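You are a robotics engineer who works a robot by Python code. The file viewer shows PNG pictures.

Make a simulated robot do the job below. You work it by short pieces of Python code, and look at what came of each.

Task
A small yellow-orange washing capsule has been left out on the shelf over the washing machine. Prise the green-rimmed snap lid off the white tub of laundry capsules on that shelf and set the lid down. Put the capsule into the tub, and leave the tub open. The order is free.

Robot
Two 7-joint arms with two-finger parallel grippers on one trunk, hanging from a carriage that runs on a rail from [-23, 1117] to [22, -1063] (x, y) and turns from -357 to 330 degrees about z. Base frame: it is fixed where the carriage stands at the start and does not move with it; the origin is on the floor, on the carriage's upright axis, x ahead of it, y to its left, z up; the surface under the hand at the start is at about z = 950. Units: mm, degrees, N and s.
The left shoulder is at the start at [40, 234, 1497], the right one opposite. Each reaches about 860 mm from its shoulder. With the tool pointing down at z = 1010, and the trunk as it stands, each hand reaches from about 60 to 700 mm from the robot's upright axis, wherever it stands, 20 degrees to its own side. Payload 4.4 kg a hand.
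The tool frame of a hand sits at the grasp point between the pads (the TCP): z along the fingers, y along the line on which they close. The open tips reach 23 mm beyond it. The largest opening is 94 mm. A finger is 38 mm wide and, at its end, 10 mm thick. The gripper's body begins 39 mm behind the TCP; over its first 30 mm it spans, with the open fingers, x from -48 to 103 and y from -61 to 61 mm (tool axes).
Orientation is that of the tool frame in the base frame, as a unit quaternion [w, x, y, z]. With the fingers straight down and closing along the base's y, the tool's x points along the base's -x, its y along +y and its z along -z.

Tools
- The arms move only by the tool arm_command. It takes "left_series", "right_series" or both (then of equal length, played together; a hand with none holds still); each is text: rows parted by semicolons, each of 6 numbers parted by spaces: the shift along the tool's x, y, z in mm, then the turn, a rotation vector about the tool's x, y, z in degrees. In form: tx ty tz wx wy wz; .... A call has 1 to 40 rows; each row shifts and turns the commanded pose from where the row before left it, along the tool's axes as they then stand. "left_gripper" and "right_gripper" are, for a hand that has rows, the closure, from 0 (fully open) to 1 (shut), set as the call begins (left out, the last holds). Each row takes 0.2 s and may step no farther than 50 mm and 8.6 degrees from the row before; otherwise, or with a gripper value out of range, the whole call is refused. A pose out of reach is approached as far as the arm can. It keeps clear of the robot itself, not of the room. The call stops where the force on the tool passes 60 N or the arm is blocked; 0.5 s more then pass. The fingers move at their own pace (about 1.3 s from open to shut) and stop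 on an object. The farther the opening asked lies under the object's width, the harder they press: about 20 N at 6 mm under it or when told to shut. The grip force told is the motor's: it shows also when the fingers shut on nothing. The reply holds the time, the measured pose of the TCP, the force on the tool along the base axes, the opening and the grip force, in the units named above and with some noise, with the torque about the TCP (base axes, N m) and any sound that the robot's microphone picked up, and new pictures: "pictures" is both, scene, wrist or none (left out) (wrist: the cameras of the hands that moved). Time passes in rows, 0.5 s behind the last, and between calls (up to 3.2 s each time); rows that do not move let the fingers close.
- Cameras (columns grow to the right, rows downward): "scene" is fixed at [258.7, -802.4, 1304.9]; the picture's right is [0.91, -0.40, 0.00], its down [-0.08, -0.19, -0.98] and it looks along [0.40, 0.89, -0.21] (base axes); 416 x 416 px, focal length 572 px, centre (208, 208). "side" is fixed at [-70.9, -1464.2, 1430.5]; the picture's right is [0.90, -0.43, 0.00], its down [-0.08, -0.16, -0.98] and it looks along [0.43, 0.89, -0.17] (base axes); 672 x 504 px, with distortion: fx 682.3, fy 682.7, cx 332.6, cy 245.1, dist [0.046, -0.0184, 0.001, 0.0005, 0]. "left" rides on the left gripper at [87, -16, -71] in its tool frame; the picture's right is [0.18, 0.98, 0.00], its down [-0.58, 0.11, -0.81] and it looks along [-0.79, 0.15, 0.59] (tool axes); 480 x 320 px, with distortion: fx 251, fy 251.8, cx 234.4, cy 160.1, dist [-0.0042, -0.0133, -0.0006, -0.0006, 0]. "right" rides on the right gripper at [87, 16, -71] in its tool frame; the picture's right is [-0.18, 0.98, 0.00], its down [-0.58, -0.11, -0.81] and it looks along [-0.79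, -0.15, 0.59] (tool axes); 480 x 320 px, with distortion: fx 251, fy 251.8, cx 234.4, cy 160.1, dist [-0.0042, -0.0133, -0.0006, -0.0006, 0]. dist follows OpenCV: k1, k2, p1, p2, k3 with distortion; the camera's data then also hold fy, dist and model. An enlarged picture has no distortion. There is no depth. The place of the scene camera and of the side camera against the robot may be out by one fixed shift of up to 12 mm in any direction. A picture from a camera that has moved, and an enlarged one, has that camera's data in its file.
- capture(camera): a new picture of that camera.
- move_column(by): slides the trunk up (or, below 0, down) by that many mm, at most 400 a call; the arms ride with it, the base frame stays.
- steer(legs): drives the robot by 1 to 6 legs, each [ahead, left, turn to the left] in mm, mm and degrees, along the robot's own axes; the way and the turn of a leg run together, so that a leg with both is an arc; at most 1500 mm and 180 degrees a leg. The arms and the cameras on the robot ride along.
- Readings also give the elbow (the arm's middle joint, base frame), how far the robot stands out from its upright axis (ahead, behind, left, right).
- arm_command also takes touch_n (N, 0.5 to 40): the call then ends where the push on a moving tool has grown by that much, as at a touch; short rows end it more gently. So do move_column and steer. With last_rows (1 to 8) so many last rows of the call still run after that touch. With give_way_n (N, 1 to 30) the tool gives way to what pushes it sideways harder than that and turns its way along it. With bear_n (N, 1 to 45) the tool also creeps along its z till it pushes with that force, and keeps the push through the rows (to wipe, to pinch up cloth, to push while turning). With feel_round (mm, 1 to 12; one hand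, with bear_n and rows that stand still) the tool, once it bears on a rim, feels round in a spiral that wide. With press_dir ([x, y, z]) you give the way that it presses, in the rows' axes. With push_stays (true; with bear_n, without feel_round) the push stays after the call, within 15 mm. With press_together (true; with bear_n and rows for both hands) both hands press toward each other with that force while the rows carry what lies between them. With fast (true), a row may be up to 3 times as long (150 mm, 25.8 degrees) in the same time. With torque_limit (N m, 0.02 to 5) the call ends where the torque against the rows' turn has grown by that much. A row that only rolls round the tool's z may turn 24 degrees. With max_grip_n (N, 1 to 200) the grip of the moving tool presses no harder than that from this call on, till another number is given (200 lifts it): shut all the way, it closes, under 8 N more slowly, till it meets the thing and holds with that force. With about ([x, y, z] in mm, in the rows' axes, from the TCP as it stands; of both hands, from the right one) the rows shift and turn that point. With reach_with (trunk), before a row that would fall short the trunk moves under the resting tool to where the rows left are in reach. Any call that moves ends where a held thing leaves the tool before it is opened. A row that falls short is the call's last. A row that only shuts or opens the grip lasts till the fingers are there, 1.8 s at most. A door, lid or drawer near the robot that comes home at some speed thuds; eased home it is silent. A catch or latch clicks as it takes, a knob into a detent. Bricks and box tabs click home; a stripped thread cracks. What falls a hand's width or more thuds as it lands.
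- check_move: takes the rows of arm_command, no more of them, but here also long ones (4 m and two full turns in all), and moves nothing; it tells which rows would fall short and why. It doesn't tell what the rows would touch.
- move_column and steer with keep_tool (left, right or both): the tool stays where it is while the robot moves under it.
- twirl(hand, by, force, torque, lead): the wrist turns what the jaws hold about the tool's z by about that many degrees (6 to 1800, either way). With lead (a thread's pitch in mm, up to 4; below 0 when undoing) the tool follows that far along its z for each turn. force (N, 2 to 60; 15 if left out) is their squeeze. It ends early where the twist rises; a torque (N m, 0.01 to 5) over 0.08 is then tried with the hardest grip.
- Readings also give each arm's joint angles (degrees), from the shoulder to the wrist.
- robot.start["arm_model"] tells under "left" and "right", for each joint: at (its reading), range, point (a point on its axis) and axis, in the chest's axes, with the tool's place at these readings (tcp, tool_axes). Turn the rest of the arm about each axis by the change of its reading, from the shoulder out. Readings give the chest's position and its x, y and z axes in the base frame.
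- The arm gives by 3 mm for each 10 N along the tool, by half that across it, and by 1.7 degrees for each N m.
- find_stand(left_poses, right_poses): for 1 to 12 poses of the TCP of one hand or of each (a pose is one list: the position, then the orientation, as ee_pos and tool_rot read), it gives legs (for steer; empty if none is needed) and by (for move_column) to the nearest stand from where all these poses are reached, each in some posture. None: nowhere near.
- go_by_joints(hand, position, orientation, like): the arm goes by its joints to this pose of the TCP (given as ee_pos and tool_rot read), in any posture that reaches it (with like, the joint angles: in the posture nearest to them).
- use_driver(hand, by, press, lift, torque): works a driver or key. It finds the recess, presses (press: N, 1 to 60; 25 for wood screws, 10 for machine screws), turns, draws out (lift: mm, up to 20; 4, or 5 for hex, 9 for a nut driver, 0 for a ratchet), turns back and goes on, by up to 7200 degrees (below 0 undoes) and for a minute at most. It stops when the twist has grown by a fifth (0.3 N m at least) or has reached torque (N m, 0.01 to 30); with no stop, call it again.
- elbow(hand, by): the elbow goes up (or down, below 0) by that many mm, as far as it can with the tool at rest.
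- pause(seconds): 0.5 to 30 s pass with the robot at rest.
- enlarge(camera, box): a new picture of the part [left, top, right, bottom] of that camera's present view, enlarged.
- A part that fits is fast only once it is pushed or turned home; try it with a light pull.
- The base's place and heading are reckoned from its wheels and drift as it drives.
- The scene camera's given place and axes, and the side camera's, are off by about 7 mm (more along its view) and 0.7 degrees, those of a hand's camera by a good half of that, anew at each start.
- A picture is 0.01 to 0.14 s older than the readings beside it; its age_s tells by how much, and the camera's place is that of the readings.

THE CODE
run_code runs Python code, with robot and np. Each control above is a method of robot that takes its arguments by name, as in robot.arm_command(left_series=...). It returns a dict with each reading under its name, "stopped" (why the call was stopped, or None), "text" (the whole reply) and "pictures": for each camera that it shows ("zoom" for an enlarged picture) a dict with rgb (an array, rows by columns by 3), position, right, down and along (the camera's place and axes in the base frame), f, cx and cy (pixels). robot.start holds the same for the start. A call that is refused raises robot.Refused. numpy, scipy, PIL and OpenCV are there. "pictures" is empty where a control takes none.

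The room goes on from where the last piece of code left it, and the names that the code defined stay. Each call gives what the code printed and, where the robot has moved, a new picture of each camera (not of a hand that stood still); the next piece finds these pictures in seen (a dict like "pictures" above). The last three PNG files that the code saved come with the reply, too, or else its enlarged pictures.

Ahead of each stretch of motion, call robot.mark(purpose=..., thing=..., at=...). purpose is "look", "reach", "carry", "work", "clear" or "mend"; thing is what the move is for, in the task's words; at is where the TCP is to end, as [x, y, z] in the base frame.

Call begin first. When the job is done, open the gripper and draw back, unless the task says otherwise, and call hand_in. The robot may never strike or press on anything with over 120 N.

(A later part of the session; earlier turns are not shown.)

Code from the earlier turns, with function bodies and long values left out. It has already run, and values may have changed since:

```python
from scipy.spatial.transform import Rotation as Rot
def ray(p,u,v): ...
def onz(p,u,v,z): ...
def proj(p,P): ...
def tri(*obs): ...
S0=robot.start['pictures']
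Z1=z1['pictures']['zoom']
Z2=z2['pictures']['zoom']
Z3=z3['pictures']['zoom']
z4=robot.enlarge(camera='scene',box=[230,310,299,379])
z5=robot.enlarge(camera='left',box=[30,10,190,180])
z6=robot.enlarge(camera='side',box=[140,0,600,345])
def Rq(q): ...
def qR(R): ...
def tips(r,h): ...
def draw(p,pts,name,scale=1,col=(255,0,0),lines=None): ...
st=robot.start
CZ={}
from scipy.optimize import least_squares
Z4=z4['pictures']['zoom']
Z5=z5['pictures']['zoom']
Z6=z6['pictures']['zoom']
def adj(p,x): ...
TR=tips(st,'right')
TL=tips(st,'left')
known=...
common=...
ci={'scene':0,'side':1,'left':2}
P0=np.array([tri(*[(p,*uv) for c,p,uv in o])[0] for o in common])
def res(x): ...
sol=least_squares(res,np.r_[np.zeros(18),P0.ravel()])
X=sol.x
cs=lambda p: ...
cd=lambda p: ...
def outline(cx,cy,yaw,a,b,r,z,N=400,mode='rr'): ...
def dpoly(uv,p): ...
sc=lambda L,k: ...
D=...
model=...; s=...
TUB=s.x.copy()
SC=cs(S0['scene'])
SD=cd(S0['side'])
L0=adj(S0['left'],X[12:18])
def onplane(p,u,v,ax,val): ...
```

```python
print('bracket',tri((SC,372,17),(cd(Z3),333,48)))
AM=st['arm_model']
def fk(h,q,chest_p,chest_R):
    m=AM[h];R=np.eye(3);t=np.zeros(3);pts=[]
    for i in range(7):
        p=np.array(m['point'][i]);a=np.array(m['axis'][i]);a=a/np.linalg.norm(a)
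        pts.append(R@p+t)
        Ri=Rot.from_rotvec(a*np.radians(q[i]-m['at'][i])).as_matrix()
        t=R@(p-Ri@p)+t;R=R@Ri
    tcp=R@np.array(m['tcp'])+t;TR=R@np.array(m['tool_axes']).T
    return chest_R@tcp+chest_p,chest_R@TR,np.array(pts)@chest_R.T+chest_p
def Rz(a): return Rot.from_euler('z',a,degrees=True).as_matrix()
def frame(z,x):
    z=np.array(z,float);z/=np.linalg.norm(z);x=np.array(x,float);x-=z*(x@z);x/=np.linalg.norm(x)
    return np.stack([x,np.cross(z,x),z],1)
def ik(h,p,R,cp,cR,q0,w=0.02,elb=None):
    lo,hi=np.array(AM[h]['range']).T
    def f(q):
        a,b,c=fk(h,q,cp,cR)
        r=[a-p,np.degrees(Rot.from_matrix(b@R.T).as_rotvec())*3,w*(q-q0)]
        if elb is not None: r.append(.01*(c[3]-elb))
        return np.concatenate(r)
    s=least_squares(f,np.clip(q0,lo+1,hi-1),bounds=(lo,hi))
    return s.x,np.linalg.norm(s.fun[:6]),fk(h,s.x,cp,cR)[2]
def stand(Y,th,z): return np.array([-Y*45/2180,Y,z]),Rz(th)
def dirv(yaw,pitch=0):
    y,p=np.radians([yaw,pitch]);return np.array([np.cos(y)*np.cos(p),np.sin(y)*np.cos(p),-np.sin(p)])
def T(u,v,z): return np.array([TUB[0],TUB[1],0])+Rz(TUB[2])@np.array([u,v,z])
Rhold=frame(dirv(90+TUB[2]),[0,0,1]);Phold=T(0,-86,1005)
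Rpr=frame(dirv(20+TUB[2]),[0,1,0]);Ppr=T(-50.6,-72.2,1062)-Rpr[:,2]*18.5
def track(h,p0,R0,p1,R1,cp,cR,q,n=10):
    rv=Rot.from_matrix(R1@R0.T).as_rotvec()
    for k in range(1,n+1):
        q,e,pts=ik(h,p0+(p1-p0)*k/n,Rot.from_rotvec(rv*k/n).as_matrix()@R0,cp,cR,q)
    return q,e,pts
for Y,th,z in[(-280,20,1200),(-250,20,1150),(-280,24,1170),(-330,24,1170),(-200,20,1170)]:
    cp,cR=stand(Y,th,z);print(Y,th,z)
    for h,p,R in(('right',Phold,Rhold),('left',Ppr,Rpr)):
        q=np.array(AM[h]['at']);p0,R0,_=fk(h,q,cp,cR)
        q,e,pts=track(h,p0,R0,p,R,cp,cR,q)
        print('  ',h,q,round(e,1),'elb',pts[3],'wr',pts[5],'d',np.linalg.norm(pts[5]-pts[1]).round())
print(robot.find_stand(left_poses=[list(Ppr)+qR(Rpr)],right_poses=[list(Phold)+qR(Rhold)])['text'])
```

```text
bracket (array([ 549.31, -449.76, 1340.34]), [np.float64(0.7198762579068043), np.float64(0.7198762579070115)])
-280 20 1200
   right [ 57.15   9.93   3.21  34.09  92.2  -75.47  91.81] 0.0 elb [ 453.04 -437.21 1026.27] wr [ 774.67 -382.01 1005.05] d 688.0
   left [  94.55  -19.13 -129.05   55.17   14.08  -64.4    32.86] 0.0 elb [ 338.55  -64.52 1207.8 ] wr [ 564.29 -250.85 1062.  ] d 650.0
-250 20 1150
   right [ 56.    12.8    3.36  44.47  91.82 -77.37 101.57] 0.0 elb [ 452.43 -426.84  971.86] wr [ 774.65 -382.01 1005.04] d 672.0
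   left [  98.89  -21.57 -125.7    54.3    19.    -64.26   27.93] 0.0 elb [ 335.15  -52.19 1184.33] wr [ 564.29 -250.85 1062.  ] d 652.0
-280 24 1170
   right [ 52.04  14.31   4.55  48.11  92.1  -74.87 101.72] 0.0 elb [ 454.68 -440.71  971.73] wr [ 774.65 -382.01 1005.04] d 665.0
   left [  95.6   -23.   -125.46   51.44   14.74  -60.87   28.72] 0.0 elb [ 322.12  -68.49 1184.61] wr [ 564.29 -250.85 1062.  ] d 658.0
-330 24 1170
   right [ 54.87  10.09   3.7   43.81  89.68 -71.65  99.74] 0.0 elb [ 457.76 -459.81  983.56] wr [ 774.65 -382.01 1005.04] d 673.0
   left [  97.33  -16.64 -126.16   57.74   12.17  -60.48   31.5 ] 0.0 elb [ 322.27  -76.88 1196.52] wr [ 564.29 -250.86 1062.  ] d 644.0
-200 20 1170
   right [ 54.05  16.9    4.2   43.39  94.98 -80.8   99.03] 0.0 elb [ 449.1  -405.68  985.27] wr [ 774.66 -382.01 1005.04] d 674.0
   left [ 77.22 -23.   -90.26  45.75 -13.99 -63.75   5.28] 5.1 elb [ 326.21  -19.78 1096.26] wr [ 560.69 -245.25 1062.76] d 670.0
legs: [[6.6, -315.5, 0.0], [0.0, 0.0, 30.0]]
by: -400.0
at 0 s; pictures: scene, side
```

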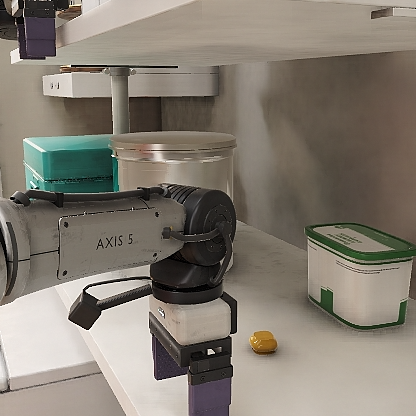

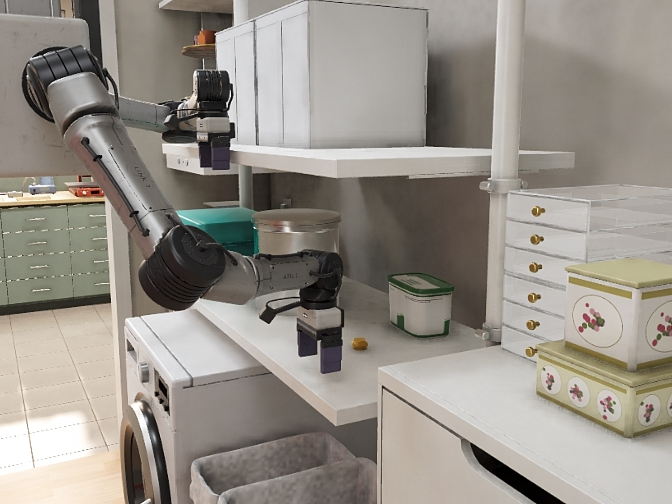

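```python
def jac(h,q,cp,cR):
    a,b,c=fk(h,q,cp,cR);J=np.zeros((6,7))
    for i in range(7):
        d=np.array(q,float);d[i]+=.01;a2,b2,_=fk(h,d,cp,cR)
        J[:,i]=np.r_[a2-a,np.degrees(Rot.from_matrix(b2@b.T).as_rotvec())]/.01
    return J
def swivel(h,p,R,cp,cR,q,step=25,n=10):
    for sg in(1,-1):
        qq=q.copy();prev=None
        for k in range(n):
            N=np.linalg.svd(jac(h,qq,cp,cR))[2][-1]
            N*= (np.sign(N[2])*sg if prev is None else np.sign(N@prev));prev=N
            q2,e,pts=ik(h,p,R,cp,cR,qq+N*step)
            if np.linalg.norm(q2-qq)<3:break
            qq=q2;print('     ',sg,qq.round(),'elb',pts[3].round())
for Y,th,z in[(-300,25,1220)]:
    cp,cR=stand(Y,th,z);print(Y,th,z)
    for h,p,R in(('right',Phold,Rhold),('left',Ppr,Rpr)):
        q=np.array(AM[h]['at']);p0,R0,_=fk(h,q,cp,cR)
        q,e,pts=track(h,p0,R0,p,R,cp,cR,q)
        print('  ',h,q,round(e,1),'sh',pts[1],'elb',pts[3],'wr',pts[5],'d',np.linalg.norm(pts[5]-pts[1]).round())
        swivel(h,p,R,cp,cR,q)
# keep_tool simulation
q=np.array(AM['right']['at']);p0=np.array(st['right_ee_pos']);R0=Rq(st['right_tool_rot'])
for Y,th,z in[(0,12,1497),(0,25,1497),(-100,25,1497),(-200,25,1497),(-300,25,1497),(-300,25,1400),(-300,25,1300),(-300,25,1220)]:
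    q,e,pts=ik('right',p0,R0,*stand(Y,th,z),q);print(Y,th,z,q.round(),round(e,1),pts[3].round())
```

```text
-300 25 1220
   right [ 51.49  13.18   4.93  40.7   93.31 -73.65  93.39] 0.0 sh [ 141.51 -495.53 1220.  ] elb [ 454.37 -446.75 1017.69] wr [ 774.66 -382.01 1005.05] d 678.0
      1 [ 53.   8.  22.  41.  77. -80.  93.] elb [ 450. -419. 1020.]
      1 [ 56.   3.  38.  41.  61. -86.  90.] elb [ 449. -392. 1030.]
      1 [ 60.  -1.  55.  41.  44. -92.  86.] elb [ 451. -370. 1047.]
      1 [ 65.  -4.  71.  41.  28. -95.  81.] elb [ 455. -354. 1069.]
      1 [ 70.  -5.  88.  41.  11. -97.  75.] elb [ 462. -345. 1094.]
      1 [ 76.  -4. 105.  41.  -5. -98.  69.] elb [ 471. -345. 1120.]
      1 [ 81.  -2. 121.  41. -22. -96.  63.] elb [ 480. -352. 1144.]
      1 [ 85.   1. 138.  41. -39. -93.  57.] elb [ 490. -367. 1166.]
      1 [ 87.   4. 147.  41. -48. -90.  54.] elb [ 496. -378. 1176.]
      -1 [ 52.  19. -12.  41. 110. -67.  92.] elb [ 461. -473. 1024.]
      -1 [ 54.  24. -28.  41. 127. -62.  89.] elb [ 469. -495. 1036.]
      -1 [ 57.  28. -44.  41. 144. -58.  84.] elb [ 478. -511. 1053.]
      -1 [ 61.  31. -60.  41. 161. -55.  78.] elb [ 487. -521. 1073.]
      -1 [ 62.  31. -64.  41. 164. -55.  77.] elb [ 488. -522. 1077.]
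   left [  89.26  -23.   -127.05   47.87    8.69  -59.41   31.66] 0.0 sh [ -56.57  -70.75 1220.  ] elb [ 318.37  -82.67 1196.83] wr [ 564.29 -250.85 1062.  ] d 665.0
      1 [  82.  -19. -111.   48.   -5.  -60.   21.] elb [ 315.  -64. 1161.]
      1 [ 74. -18. -94.  48. -18. -58.  11.] elb [ 306.  -59. 1122.]
      1 [ 66. -18. -78.  48. -31. -54.   2.] elb [ 294.  -68. 1085.]
      1 [ 58. -21. -61.  48. -44. -49.  -7.] elb [ 280.  -89. 1054.]
      1 [ 55. -23. -53.  48. -51. -46. -11.] elb [ 273. -104. 1042.]
0 12 1497 [  4.  52. -30.  99.  47. -77.  38.] 0.0 [ 190. -490. 1255.]
0 25 1497 [-20.  65. -18. 105.  52. -63.  49.] 0.0 [ 249. -511. 1328.]
-100 25 1497 [ -7.  53. -25. 109.  43. -76.  56.] 0.0 [ 259. -561. 1260.]
-200 25 1497 [  3.  41. -32. 108.  36. -87.  61.] 0.0 [ 277. -588. 1205.]
-300 25 1497 [ 12.  29. -39. 102.  30. -93.  65.] 0.0 [ 296. -603. 1172.]
-300 25 1400 [  16.   31.  -35.  115.   36. -107.   69.] 0.0 [ 320. -605. 1088.]
-300 25 1300 [  29.   37.  -40.  125.   53. -115.   83.] 0.0 [ 387. -612. 1041.]
-300 25 1220 [  46.   43.  -48.  129.   70. -115.   95.] 0.0 [ 445. -615. 1033.]
at 0 s; pictures: none, as the robot has not moved
```

```python
pl=[onplane(cd(Z3),490,320,1,y) for y in (-450,-500,-550,-600)]
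cb=[onplane(cd(Z3),505,342,1,y) for y in (-500,-550,-600)]
def bright(p,g=.6):
    q=dict(p);q['rgb']=(255*(p['rgb']/255.)**g).astype(np.uint8);return q
lines=[np.array([[p[0],p[1],z] for z in np.linspace(500,p[2],10)]) for p in pl]
lines+=[np.array([[x,p[1],p[2]] for x in np.linspace(550,900,10)]) for p in cb]
draw(bright(S0['right']),pl,'a.png',2.5,lines=lines);draw(bright(L0),pl,'b.png',2.5,lines=lines)
print(robot.check_move(right_series='0 0 -30 0 0 0; -30 0 0 0 0 0'))
z10=robot.enlarge(camera='side',box=[440,130,580,235])['pictures']['zoom'];draw(z10,None,'c.png');
```

```text
{'stopped': None, 'text': 'every row is in reach', 'every row is in reach': '', 'pictures': {}}
at 0 s; pictures: scene, side, a.png, b.png, c.png
```

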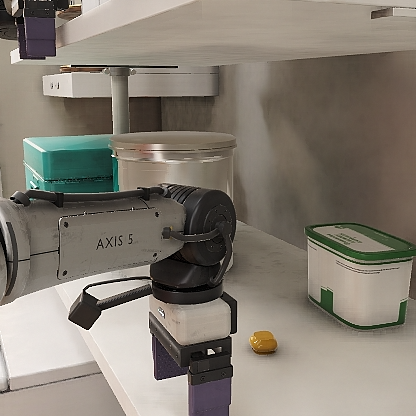

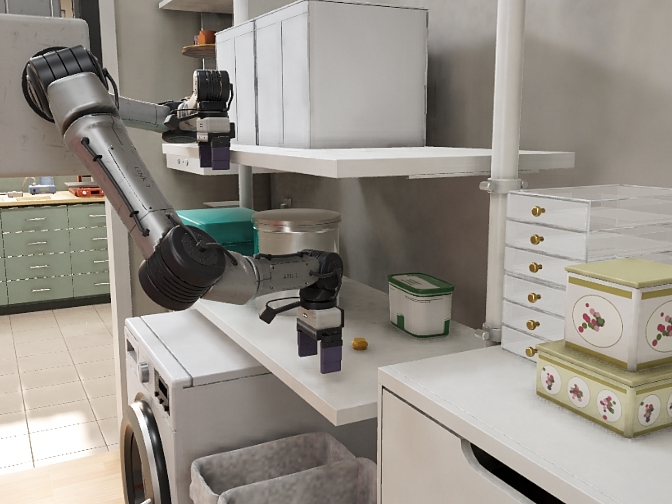

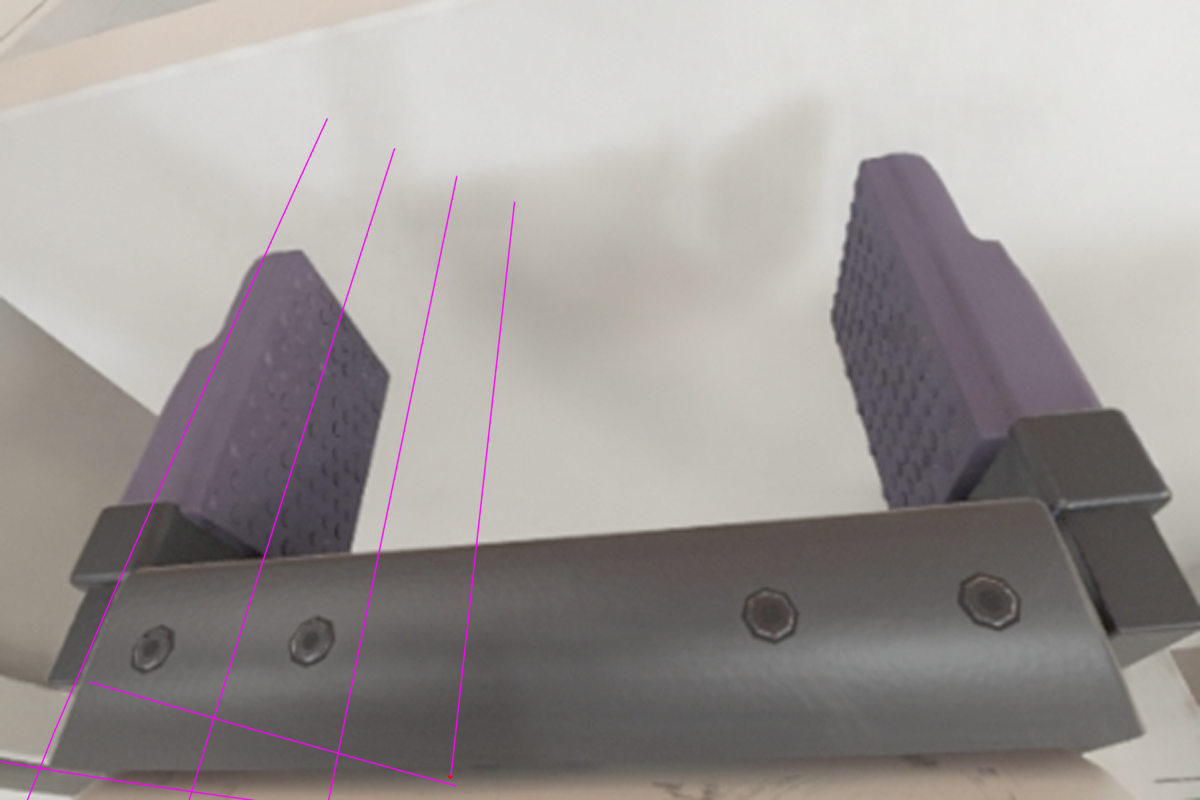

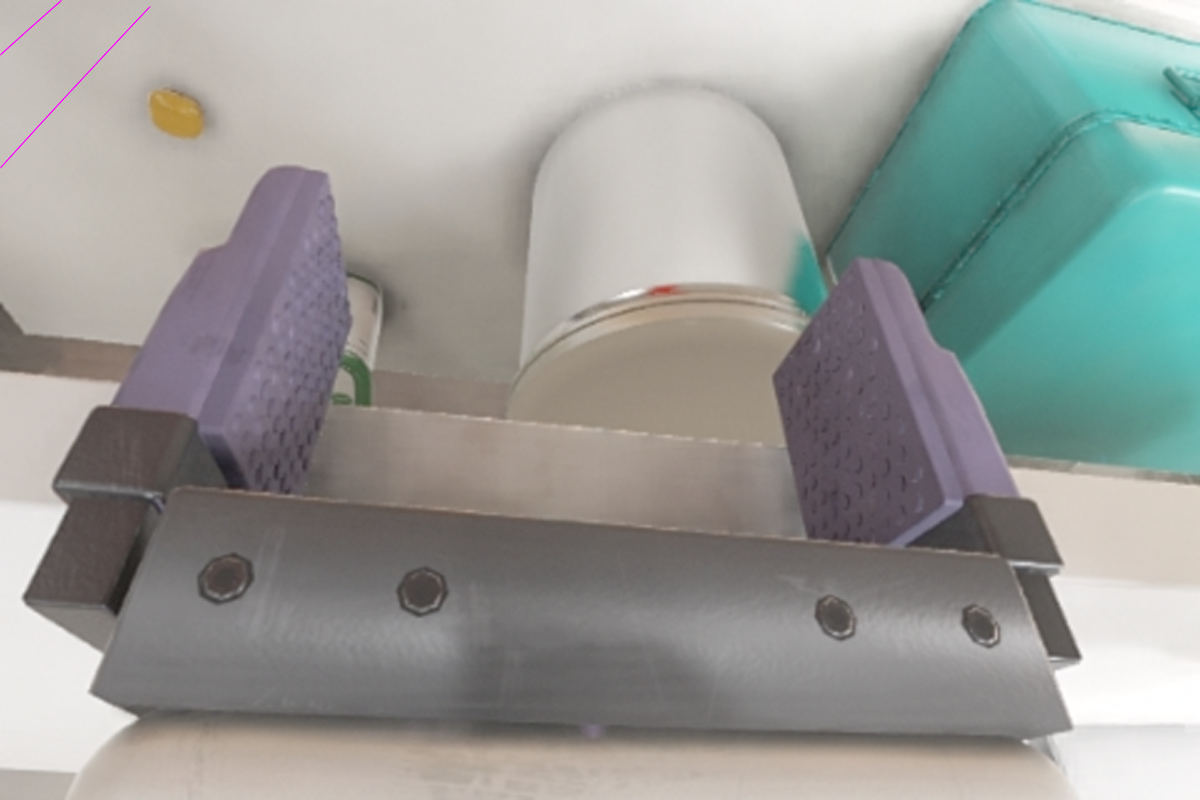

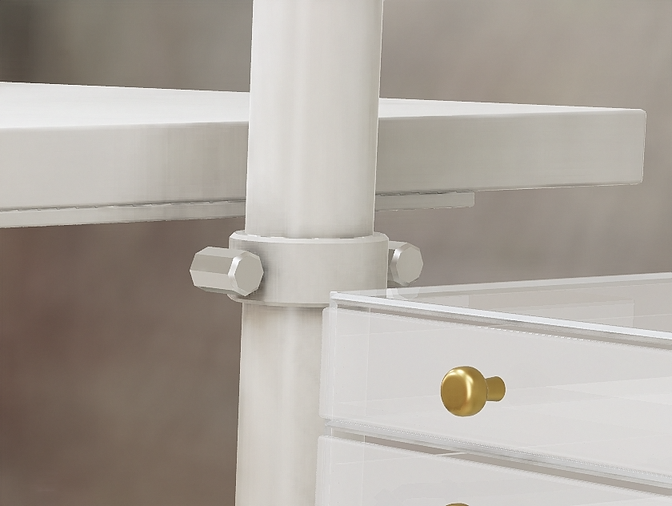

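```python
def show(r):
    print('stopped:',r['stopped'])
    print(r['text'])
robot.mark(purpose='reach',thing='white tub of laundry capsules',at=[546,-395,999])
r=robot.steer(legs=[[0,0,25],[-121.2,-274.5,0]]);show(r)
```

```text
stopped: None
time_s: 3.6
left_ee_pos: [304.9, -61.8, 1355.0]
left_tool_rot: [0.0, -0.219, 0.976, -0.001]
left_contact_force: [-0.7, 0.5, 0.4]
left_moment: [-0.01, 0.02, 0.0]
left_finger_gap: 94.3
left_finger_force: 0.0
left_joint angles: [78.4, 31.0, -73.6, 128.5, 88.5, -104.3, 95.8]
left_elbow: [170.0, 226.6, 1438.6]
right_ee_pos: [547.9, -388.4, 999.8]
right_tool_rot: [0.0, -0.218, 0.976, 0.0]
right_contact_force: [0.1, 0.2, 0.2]
right_moment: [0.0, -0.04, -0.01]
right_finger_gap: 94.1
right_finger_force: 0.0
right_joint angles: [18.9, 39.4, -38.6, 91.4, 42.4, -84.0, 30.0]
right_elbow: [346.8, -641.0, 1219.3]
trunk travel left (down, up): [-634.0, 136.0]
robot x, y, heading: [11.9, -298.3, 25.3]
stands out: [503.0, 94.0, 474.0, 541.0]
chest position: [7.0, -295.3, 1496.1]
chest axes: [[0.9039, 0.4277, 0.0001], [-0.4277, 0.9039, -0.0002], [-0.0002, 0.0001, 1.0]]
at 4 s; pictures: scene, right, left, side
```

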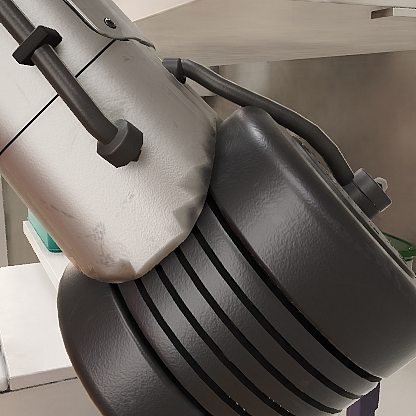

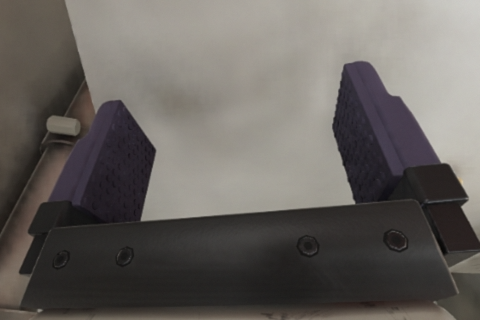

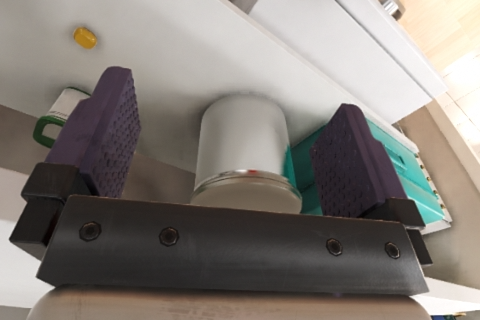

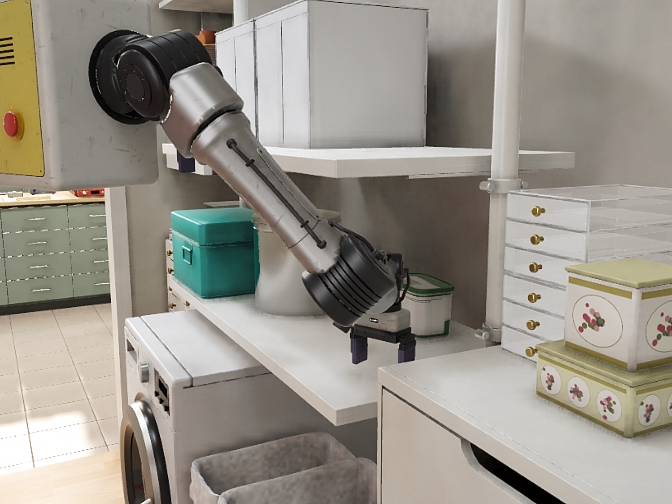

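```python
S1=dict(seen);r1=r
def chest(r): return np.array(r['chest position']),np.array(r['chest axes']).T
# pole bolt: vertical plane from side cam x ray from right cam
o,d=ray(S1['right'],63,126);o2,d2=ray(cd(Z3),471,322);n=np.cross(d2,[0,0,1]);print('bolt',o+d*((o2-o)@n)/(d@n))
print('shelf end',onz(S1['right'],65,0,950),onz(S1['right'],95,105,950))
# hand cam corrections in the tool frame
R0L=Rq(st['left_tool_rot']);HC={'left':np.r_[R0L.T@X[12:15],R0L.T@X[15:18]],'right':np.zeros(6)}
def hc(p,r,h):
    R=Rq(r[h+'_tool_rot']);return adj(p,np.r_[R@HC[h][:3],R@HC[h][3:]])
zl=robot.enlarge(camera='left',box=[0,10,165,160])['pictures']['zoom'];ZL1=zl
mode='se';M=model(TUB)
draw(hc(zl,r,'left'),[[601.15,-196.5,968.2]],'a.png',2,lines=M.values())
zz=robot.enlarge(camera='side',box=[330,290,442,374])['pictures']['zoom']
draw(cd(zz),tips(r,'right'),'b.png');ZS1=zz
print(proj(cd(zz),tips(r,'right')))
cp,cR=chest(r);q=np.array(r['right_joint angles']);p0=np.array(r['right_ee_pos']);R0=Rq(r['right_tool_rot'])
print(fk('right',q,cp,cR)[0],p0)
cp2=cp-[0,0,110];q,e,pts=ik('right',p0,R0,cp2,cR,q);print(q,pts[3])
Rhold=frame(dirv(90+TUB[2],2),[0,0,1]);Ppre=T(0,-112,1008+150)
q1,e,pts=ik('right',Ppre,Rhold,cp2,cR,np.array([65,-4,75,45,25,-95,80.]));print(q1,e,pts[3],pts[5])
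for t in np.linspace(0,1,9):
    a,b,c=fk('right',q+(q1-q)*t,cp2,cR);print(round(t,2),'tcp',a.round(),'cam',(a+b@[87,16,-71]).round(),'wr',c[5].round(),'elb',c[3].round())
```

```text
bolt [ 672.27 -524.49  903.43]
shelf end [ 527.17 -470.61  950.  ] [ 588.25 -468.05  950.  ]
[[472.26 477.87]
 [499.43 484.88]
 [404.74 512.37]
 [432.21 519.7 ]
 [228.89 415.13]
 [204.27 408.78]
 [158.99 446.7 ]
 [134.15 440.07]]
[ 548.35 -387.27 1000.01] [ 547.9 -388.4  999.8]
[ 22.66  44.85 -34.46 105.83  49.57 -97.46  35.82] [ 369.33 -661.51 1139.65]
[ 64.08  -2.87  74.24  44.12  24.44 -99.57  80.44] 0.0005402878057946543 [ 456.83 -354.26 1229.58] [ 772.63 -407.82 1163.71]
0.0 tcp [ 548. -388. 1000.] cam [ 462. -411. 1071.] wr [ 548. -388. 1162.] elb [ 369. -662. 1140.]
0.12 tcp [ 639. -382. 1066.] cam [ 542. -386. 1124.] wr [ 617. -406. 1224.] elb [ 390. -624. 1136.]
0.25 tcp [ 707. -395. 1124.] cam [ 610. -380. 1181.] wr [ 668. -442. 1275.] elb [ 408. -586. 1138.]
0.38 tcp [ 754. -417. 1164.] cam [ 665. -391. 1229.] wr [ 705. -486. 1302.] elb [ 425. -548. 1144.]
0.5 tcp [ 784. -433. 1180.] cam [ 709. -407. 1261.] wr [ 731. -525. 1302.] elb [ 439. -510. 1155.]
0.62 tcp [ 801. -428. 1176.] cam [ 743. -417. 1273.] wr [ 749. -543. 1278.] elb [ 450. -471. 1169.]
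0.75 tcp [ 808. -396. 1163.] cam [ 770. -409. 1269.] wr [ 764. -532. 1238.] elb [ 457. -432. 1187.]
0.88 tcp [ 803. -333. 1153.] cam [ 788. -376. 1257.] wr [ 772. -486. 1196.] elb [ 459. -393. 1207.]
1.0 tcp [ 786. -246. 1158.] cam [ 796. -315. 1247.] wr [ 773. -408. 1164.] elb [ 457. -354. 1230.]
at 4 s; pictures: a.png, b.png
```

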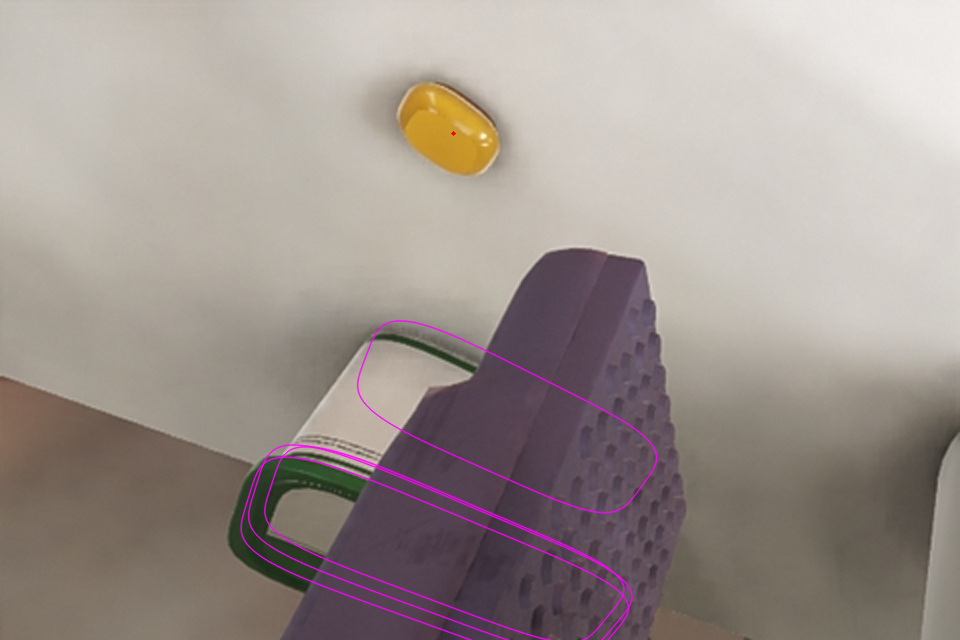

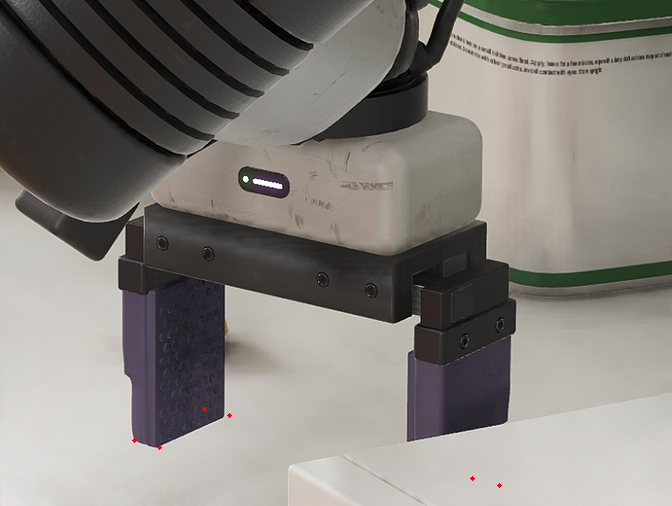

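```python
def pose(r,h): return np.array(r[h+'_ee_pos'],float),Rq(r[h+'_tool_rot'])
def slerp(R0,R1,t): return Rot.from_rotvec(Rot.from_matrix(R1@R0.T).as_rotvec()*t).as_matrix()@R0
def ss(t,a=0,b=1):
    t=np.clip((t-a)/(b-a),0,1);return t*t*(3-2*t)
def sample(fn,vmax=42,wmax=8,n=None):
    ts=np.linspace(0,1,201);P=[fn(t) for t in ts]
    c=np.r_[0,np.cumsum([max(np.linalg.norm(b[0]-a[0])/vmax,np.degrees(Rot.from_matrix(a[1].T@b[1]).magnitude())/wmax)+1e-9 for a,b in zip(P,P[1:])])]
    if n is None: n=int(np.ceil(c[-1]+1))
    w=np.ones(n)
    if n>2: w[0]=w[-1]=.5
    return [fn(np.interp(x,c,ts)) for x in np.r_[0,np.cumsum(w)/w.sum()]*c[-1]]
def rows(P):
    out=[]
    for (p,R),(p2,R2) in zip(P,P[1:]):
        out.append(' '.join('%.3f'%x for x in np.r_[R.T@(p2-p),np.degrees(Rot.from_matrix(R.T@R2).as_rotvec())]))
    return '; '.join(out)
def line(p0,R0,p1,R1): return lambda t:(p0+(np.array(p1)-p0)*t,slerp(R0,R1,t))
def box(x,y,z,n=4): return np.array([[a,b,c] for a in np.linspace(*x,n) for b in np.linspace(*y,n) for c in np.linspace(*z,n)])
def handpts(h,gap):
    g=gap/2;sy=16 if h=='right' else -16
    return np.vstack([box((-19,19),(s*g,s*(g+10)),(0,23)) for s in(1,-1)]+[box((-21,21),(s*g,s*(g+15)),(-39,0)) for s in(1,-1)]+
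      [box((-33,33),(-52,52),(-90,-39),6),box((-48,-30),(-35,35),(-90,-50)),box((70,104),(sy-17,sy+17),(-100,-60)),box((-42,42),(-42,42),(-200,-90),5)])
def dbox(P,lo,hi): return np.linalg.norm(np.maximum(np.maximum(np.array(lo)-P,P-np.array(hi)),0),axis=1)
def dtub(P):
    Q=(P-[TUB[0],TUB[1],0])@Rz(TUB[2]);out=[]
    for a,b,z0,z1 in((TUB[3],TUB[4],TUB[7],TUB[6]),(TUB[3]-5,TUB[4]-5,950,TUB[7])):
        n=TUB[5];k=(abs(Q[:,0]/b)**n+abs(Q[:,1]/a)**n)**(1/n)
        d=np.maximum(np.linalg.norm(Q[:,:2],axis=1)*(1-1/k),0);dz=np.maximum(np.maximum(z0-Q[:,2],Q[:,2]-z1),0);out.append(np.hypot(d,dz))
    return np.minimum(*out)
def clear(h,PP,gap=94):
    H=handpts(h,gap)
    for p,R in PP:
        W=H@R.T+p
        print(p.round(),'shelf %.0f upper %.0f tub %.0f pole %.0f cab %.0f tin %.0f caps %.0f'%(dbox(W,[395,-470,920],[900,900,950]).min(),dbox(W,[398,-470,1336],[950,900,1375]).min(),dtub(W).min(),
          np.linalg.norm(W[:,:2]-[700,-520],axis=1).min()-27,dbox(W,[440,-1500,0],[900,-545,1046]).min(),np.linalg.norm(W[:,:2]-[630,205],axis=1).min()-125,np.linalg.norm(W-[601,-196,960],axis=1).min()-20))
Ppre=T(2,-116,1008+150)
def wristpath(p0,R0,p1,R1,a=0,b=1):
    w0=p0-162*R0[:,2];w1=p1-162*R1[:,2]
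    def fn(t):
        R=slerp(R0,R1,np.clip((t-a)/(b-a),0,1));return w0+(w1-w0)*t+162*R[:,2],R
    return fn
PP=sample(wristpath(p0,R0,Ppre,Rhold));clear('right',PP)
qq=q
for p,R in PP:
    qq,e,pts=ik('right',p,R,cp2,cR,qq);print(qq.round(),round(e,1),pts[3].round())
```

```text
[ 548. -388. 1000.] shelf 27 upper 136 tub 218 pole 109 cab 92 tin 411 caps 126
[ 548. -384. 1000.] shelf 24 upper 133 tub 213 pole 110 cab 94 tin 406 caps 122
[ 548. -375. 1002.] shelf 20 upper 128 tub 203 pole 98 cab 101 tin 396 caps 112
[ 549. -366. 1005.] shelf 19 upper 123 tub 193 pole 85 cab 109 tin 386 caps 101
[ 552. -355. 1010.] shelf 19 upper 118 tub 183 pole 73 cab 118 tin 376 caps 92
[ 556. -344. 1016.] shelf 22 upper 114 tub 172 pole 62 cab 129 tin 365 caps 83
[ 562. -333. 1024.] shelf 26 upper 110 tub 162 pole 53 cab 132 tin 353 caps 77
[ 570. -321. 1032.] shelf 32 upper 108 tub 151 pole 45 cab 135 tin 342 caps 75
[ 580. -310. 1042.] shelf 41 upper 106 tub 136 pole 39 cab 133 tin 331 caps 77
[ 591. -299. 1053.] shelf 51 upper 104 tub 121 pole 34 cab 129 tin 320 caps 84
[ 605. -289. 1064.] shelf 62 upper 104 tub 105 pole 30 cab 124 tin 310 caps 94
[ 620. -279. 1076.] shelf 75 upper 104 tub 86 pole 28 cab 119 tin 303 caps 101
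[ 638. -271. 1088.] shelf 89 upper 105 tub 68 pole 27 cab 116 tin 299 caps 99
[ 657. -264. 1100.] shelf 104 upper 97 tub 52 pole 28 cab 114 tin 298 caps 102
[ 677. -258. 1112.] shelf 119 upper 89 tub 43 pole 29 cab 113 tin 301 caps 110
[ 700. -253. 1123.] shelf 132 upper 82 tub 46 pole 32 cab 113 tin 309 caps 124
[ 723. -251. 1134.] shelf 140 upper 77 tub 55 pole 36 cab 115 tin 314 caps 142
[ 748. -249. 1144.] shelf 149 upper 73 tub 63 pole 41 cab 118 tin 312 caps 165
[ 774. -250. 1154.] shelf 157 upper 71 tub 68 pole 47 cab 121 tin 312 caps 190
[ 787. -251. 1158.] shelf 162 upper 71 tub 73 pole 51 cab 119 tin 315 caps 202
[ 23.  45. -34. 106.  50. -97.  36.] 0.0 [ 369. -662. 1140.]
[ 23.  44. -33. 105.  52. -98.  37.] 0.0 [ 369. -657. 1137.]
[ 23.  42. -31. 102.  56. -98.  40.] 0.0 [ 368. -649. 1130.]
[ 23.  40. -28. 100.  60. -99.  44.] 0.0 [ 368. -639. 1125.]
[ 23.  38. -26.  97.  64. -99.  47.] 0.0 [ 369. -628. 1119.]
[  24.   36.  -23.   95.   68. -100.   50.] 0.0 [ 370. -617. 1115.]
[  24.   34.  -21.   92.   72. -100.   54.] 0.0 [ 371. -605. 1111.]
[  25.   32.  -18.   89.   75. -100.   58.] 0.0 [ 374. -593. 1108.]
[ 26.  30. -16.  86.  78. -99.  62.] 0.0 [ 377. -580. 1106.]
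[ 28.  28. -14.  83.  80. -98.  66.] 0.0 [ 380. -568. 1105.]
[ 29.  27. -12.  80.  83. -97.  69.] 0.0 [ 385. -555. 1105.]
[ 31.  25.  -9.  77.  85. -96.  73.] 0.0 [ 390. -542. 1107.]
[ 32.  23.  -7.  73.  87. -94.  77.] 0.0 [ 395. -530. 1110.]
[ 34.  22.  -5.  70.  88. -92.  80.] 0.0 [ 402. -518. 1115.]
[ 36.  20.  -3.  66.  89. -90.  84.] 0.0 [ 409. -506. 1121.]
[ 39.  19.  -1.  62.  91. -87.  87.] 0.0 [ 417. -495. 1129.]
[ 41.  18.   1.  57.  91. -84.  89.] 0.0 [ 426. -485. 1138.]
[ 44.  17.   3.  52.  92. -81.  92.] 0.0 [ 435. -476. 1150.]
[ 47.  17.   5.  47.  93. -78.  94.] 0.0 [ 446. -468. 1164.]
[ 49.  16.   6.  44.  93. -76.  95.] 0.0 [ 452. -464. 1173.]
at 4 s; pictures: none, as the robot has not moved
```

```python
def brief(r,hs=('left','right')):
    print('t',r['time_s'],'stopped:',r['stopped'],'chest',r['chest position'])
    for h in hs:
        print(' ',h,r[h+'_ee_pos'],'z',Rq(r[h+'_tool_rot'])[:,2].round(3).tolist(),'F',r[h+'_contact_force'],'M',r[h+'_moment'],'gap',r[h+'_finger_gap'],r[h+'_finger_force'],'\n     q',r[h+'_joint angles'],'elb',r[h+'_elbow'])
    for k in r:
        if k not in st and k!='pictures': print('  *',k,r[k])
robot.mark(purpose='reach',thing='white tub of laundry capsules',at=Ppre.round().tolist())
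r=robot.move_column(by=-110,keep_tool='right');brief(r)
if r['stopped'] is None:
    p0,R0=pose(r,'right');f0=wristpath(p0,R0,Ppre,Rhold)
    def fn(t):
        p,R=f0(t);return p+np.array([0,20,12])*np.sin(np.pi*t),R
    PP=sample(fn);ck=robot.check_move(right_series=rows(PP));print(ck['text'])
    if 'every row' in ck['text']:
        r=robot.arm_command(right_series=rows(PP),right_gripper=0);brief(r)
```

```text
t 5.8 stopped: None chest [6.1, -296.8, 1389.3]
  left [306.2, -61.3, 1245.7] z [0.0, -0.002, -1.0] F [-0.4, 0.2, 0.8] M [0.0, 0.0, -0.05] gap 94.3 0.0 
     q [78.2, 31.1, -73.6, 128.5, 88.3, -104.2, 95.8] elb [168.1, 224.2, 1327.1]
  right [549.1, -388.6, 1001.6] z [0.002, -0.002, -1.0] F [-0.2, 0.7, 0.0] M [-0.01, 0.01, -0.02] gap 94.1 0.0 
     q [22.6, 44.5, -34.3, 105.7, 49.2, -97.6, 35.5] elb [367.7, -661.0, 1138.2]
every row is in reach
t 10.0 stopped: None chest [7.2, -297.3, 1386.9]
  left [306.0, -61.3, 1245.2] z [0.0, -0.002, -1.0] F [-0.4, 0.3, 0.5] M [0.01, 0.01, -0.01] gap 94.3 0.0 
     q [78.3, 31.1, -73.6, 128.5, 88.4, -104.3, 95.8] elb [168.1, 224.2, 1327.1]
  right [785.1, -250.6, 1155.7] z [0.076, 0.997, -0.034] F [-0.2, -0.3, 0.3] M [0.01, 0.01, -0.02] gap 94.1 0.0 
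     q [48.2, 16.7, 4.1, 43.7, 95.0, -75.1, 94.5] elb [449.8, -466.6, 1170.5]
  * right joints allow a turn about the tool's z of [80.0, -260.0]
at 10 s; pictures: scene, right, left, side
```

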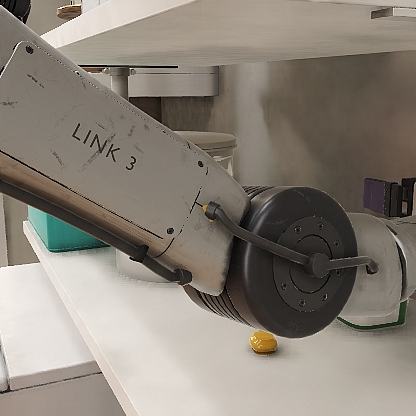

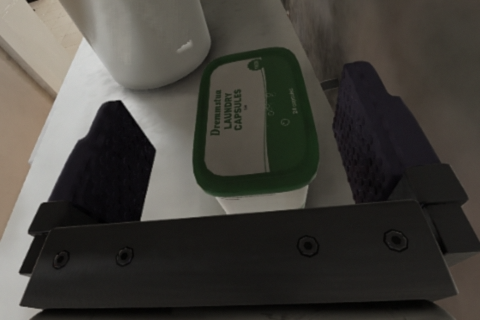

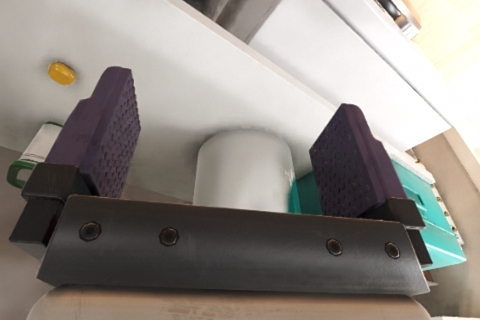

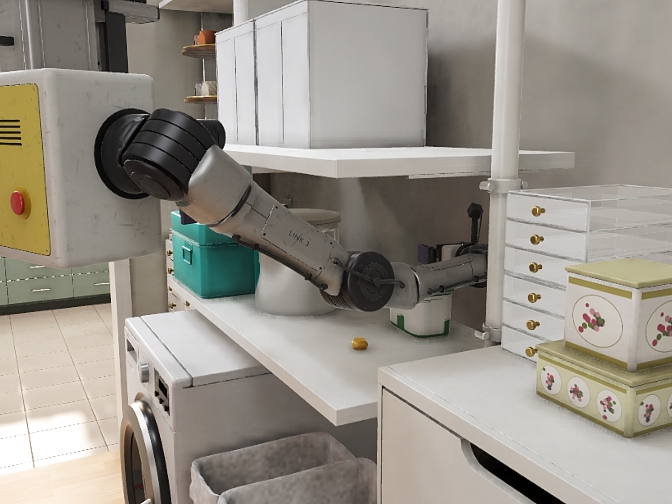

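```python
S2=dict(seen);r2=r
ZR=robot.enlarge(camera='right',box=[120,40,390,220])['pictures']['zoom']
draw(bright(ZR),None,'a.png',3,lines=[M['top'],M['lb'],M['bot']])
draw(bright(S2['right']),tips(r,'right'),'b.png',3)
print(proj(S2['right'],tips(r,'right')))
print(proj(S2['left'],tips(r,'left')),proj(hc(S2['left'],r,'left'),tips(r,'left')))
draw(bright(S2['left']),tips(r,'left'),'c.png',3);
```

```text
[[161.9  147.1 ]
 [146.19 149.09]
 [128.69  96.87]
 [109.52 100.01]
 [326.55 126.16]
 [345.97 123.7 ]
 [336.08  63.4 ]
 [361.16  59.45]]
[[143.7  129.55]
 [124.55 127.2 ]
 [134.75  69.08]
 [110.1   65.29]
 [305.96 149.49]
 [321.37 151.38]
 [338.21 101.02]
 [356.92 104.01]] [[145.56 123.2 ]
 [126.36 120.71]
 [137.11  61.01]
 [112.36  57.02]
 [308.18 144.32]
 [323.62 146.33]
 [341.33  94.69]
 [360.1   97.85]]
at 10 s; pictures: a.png, b.png, c.png
```

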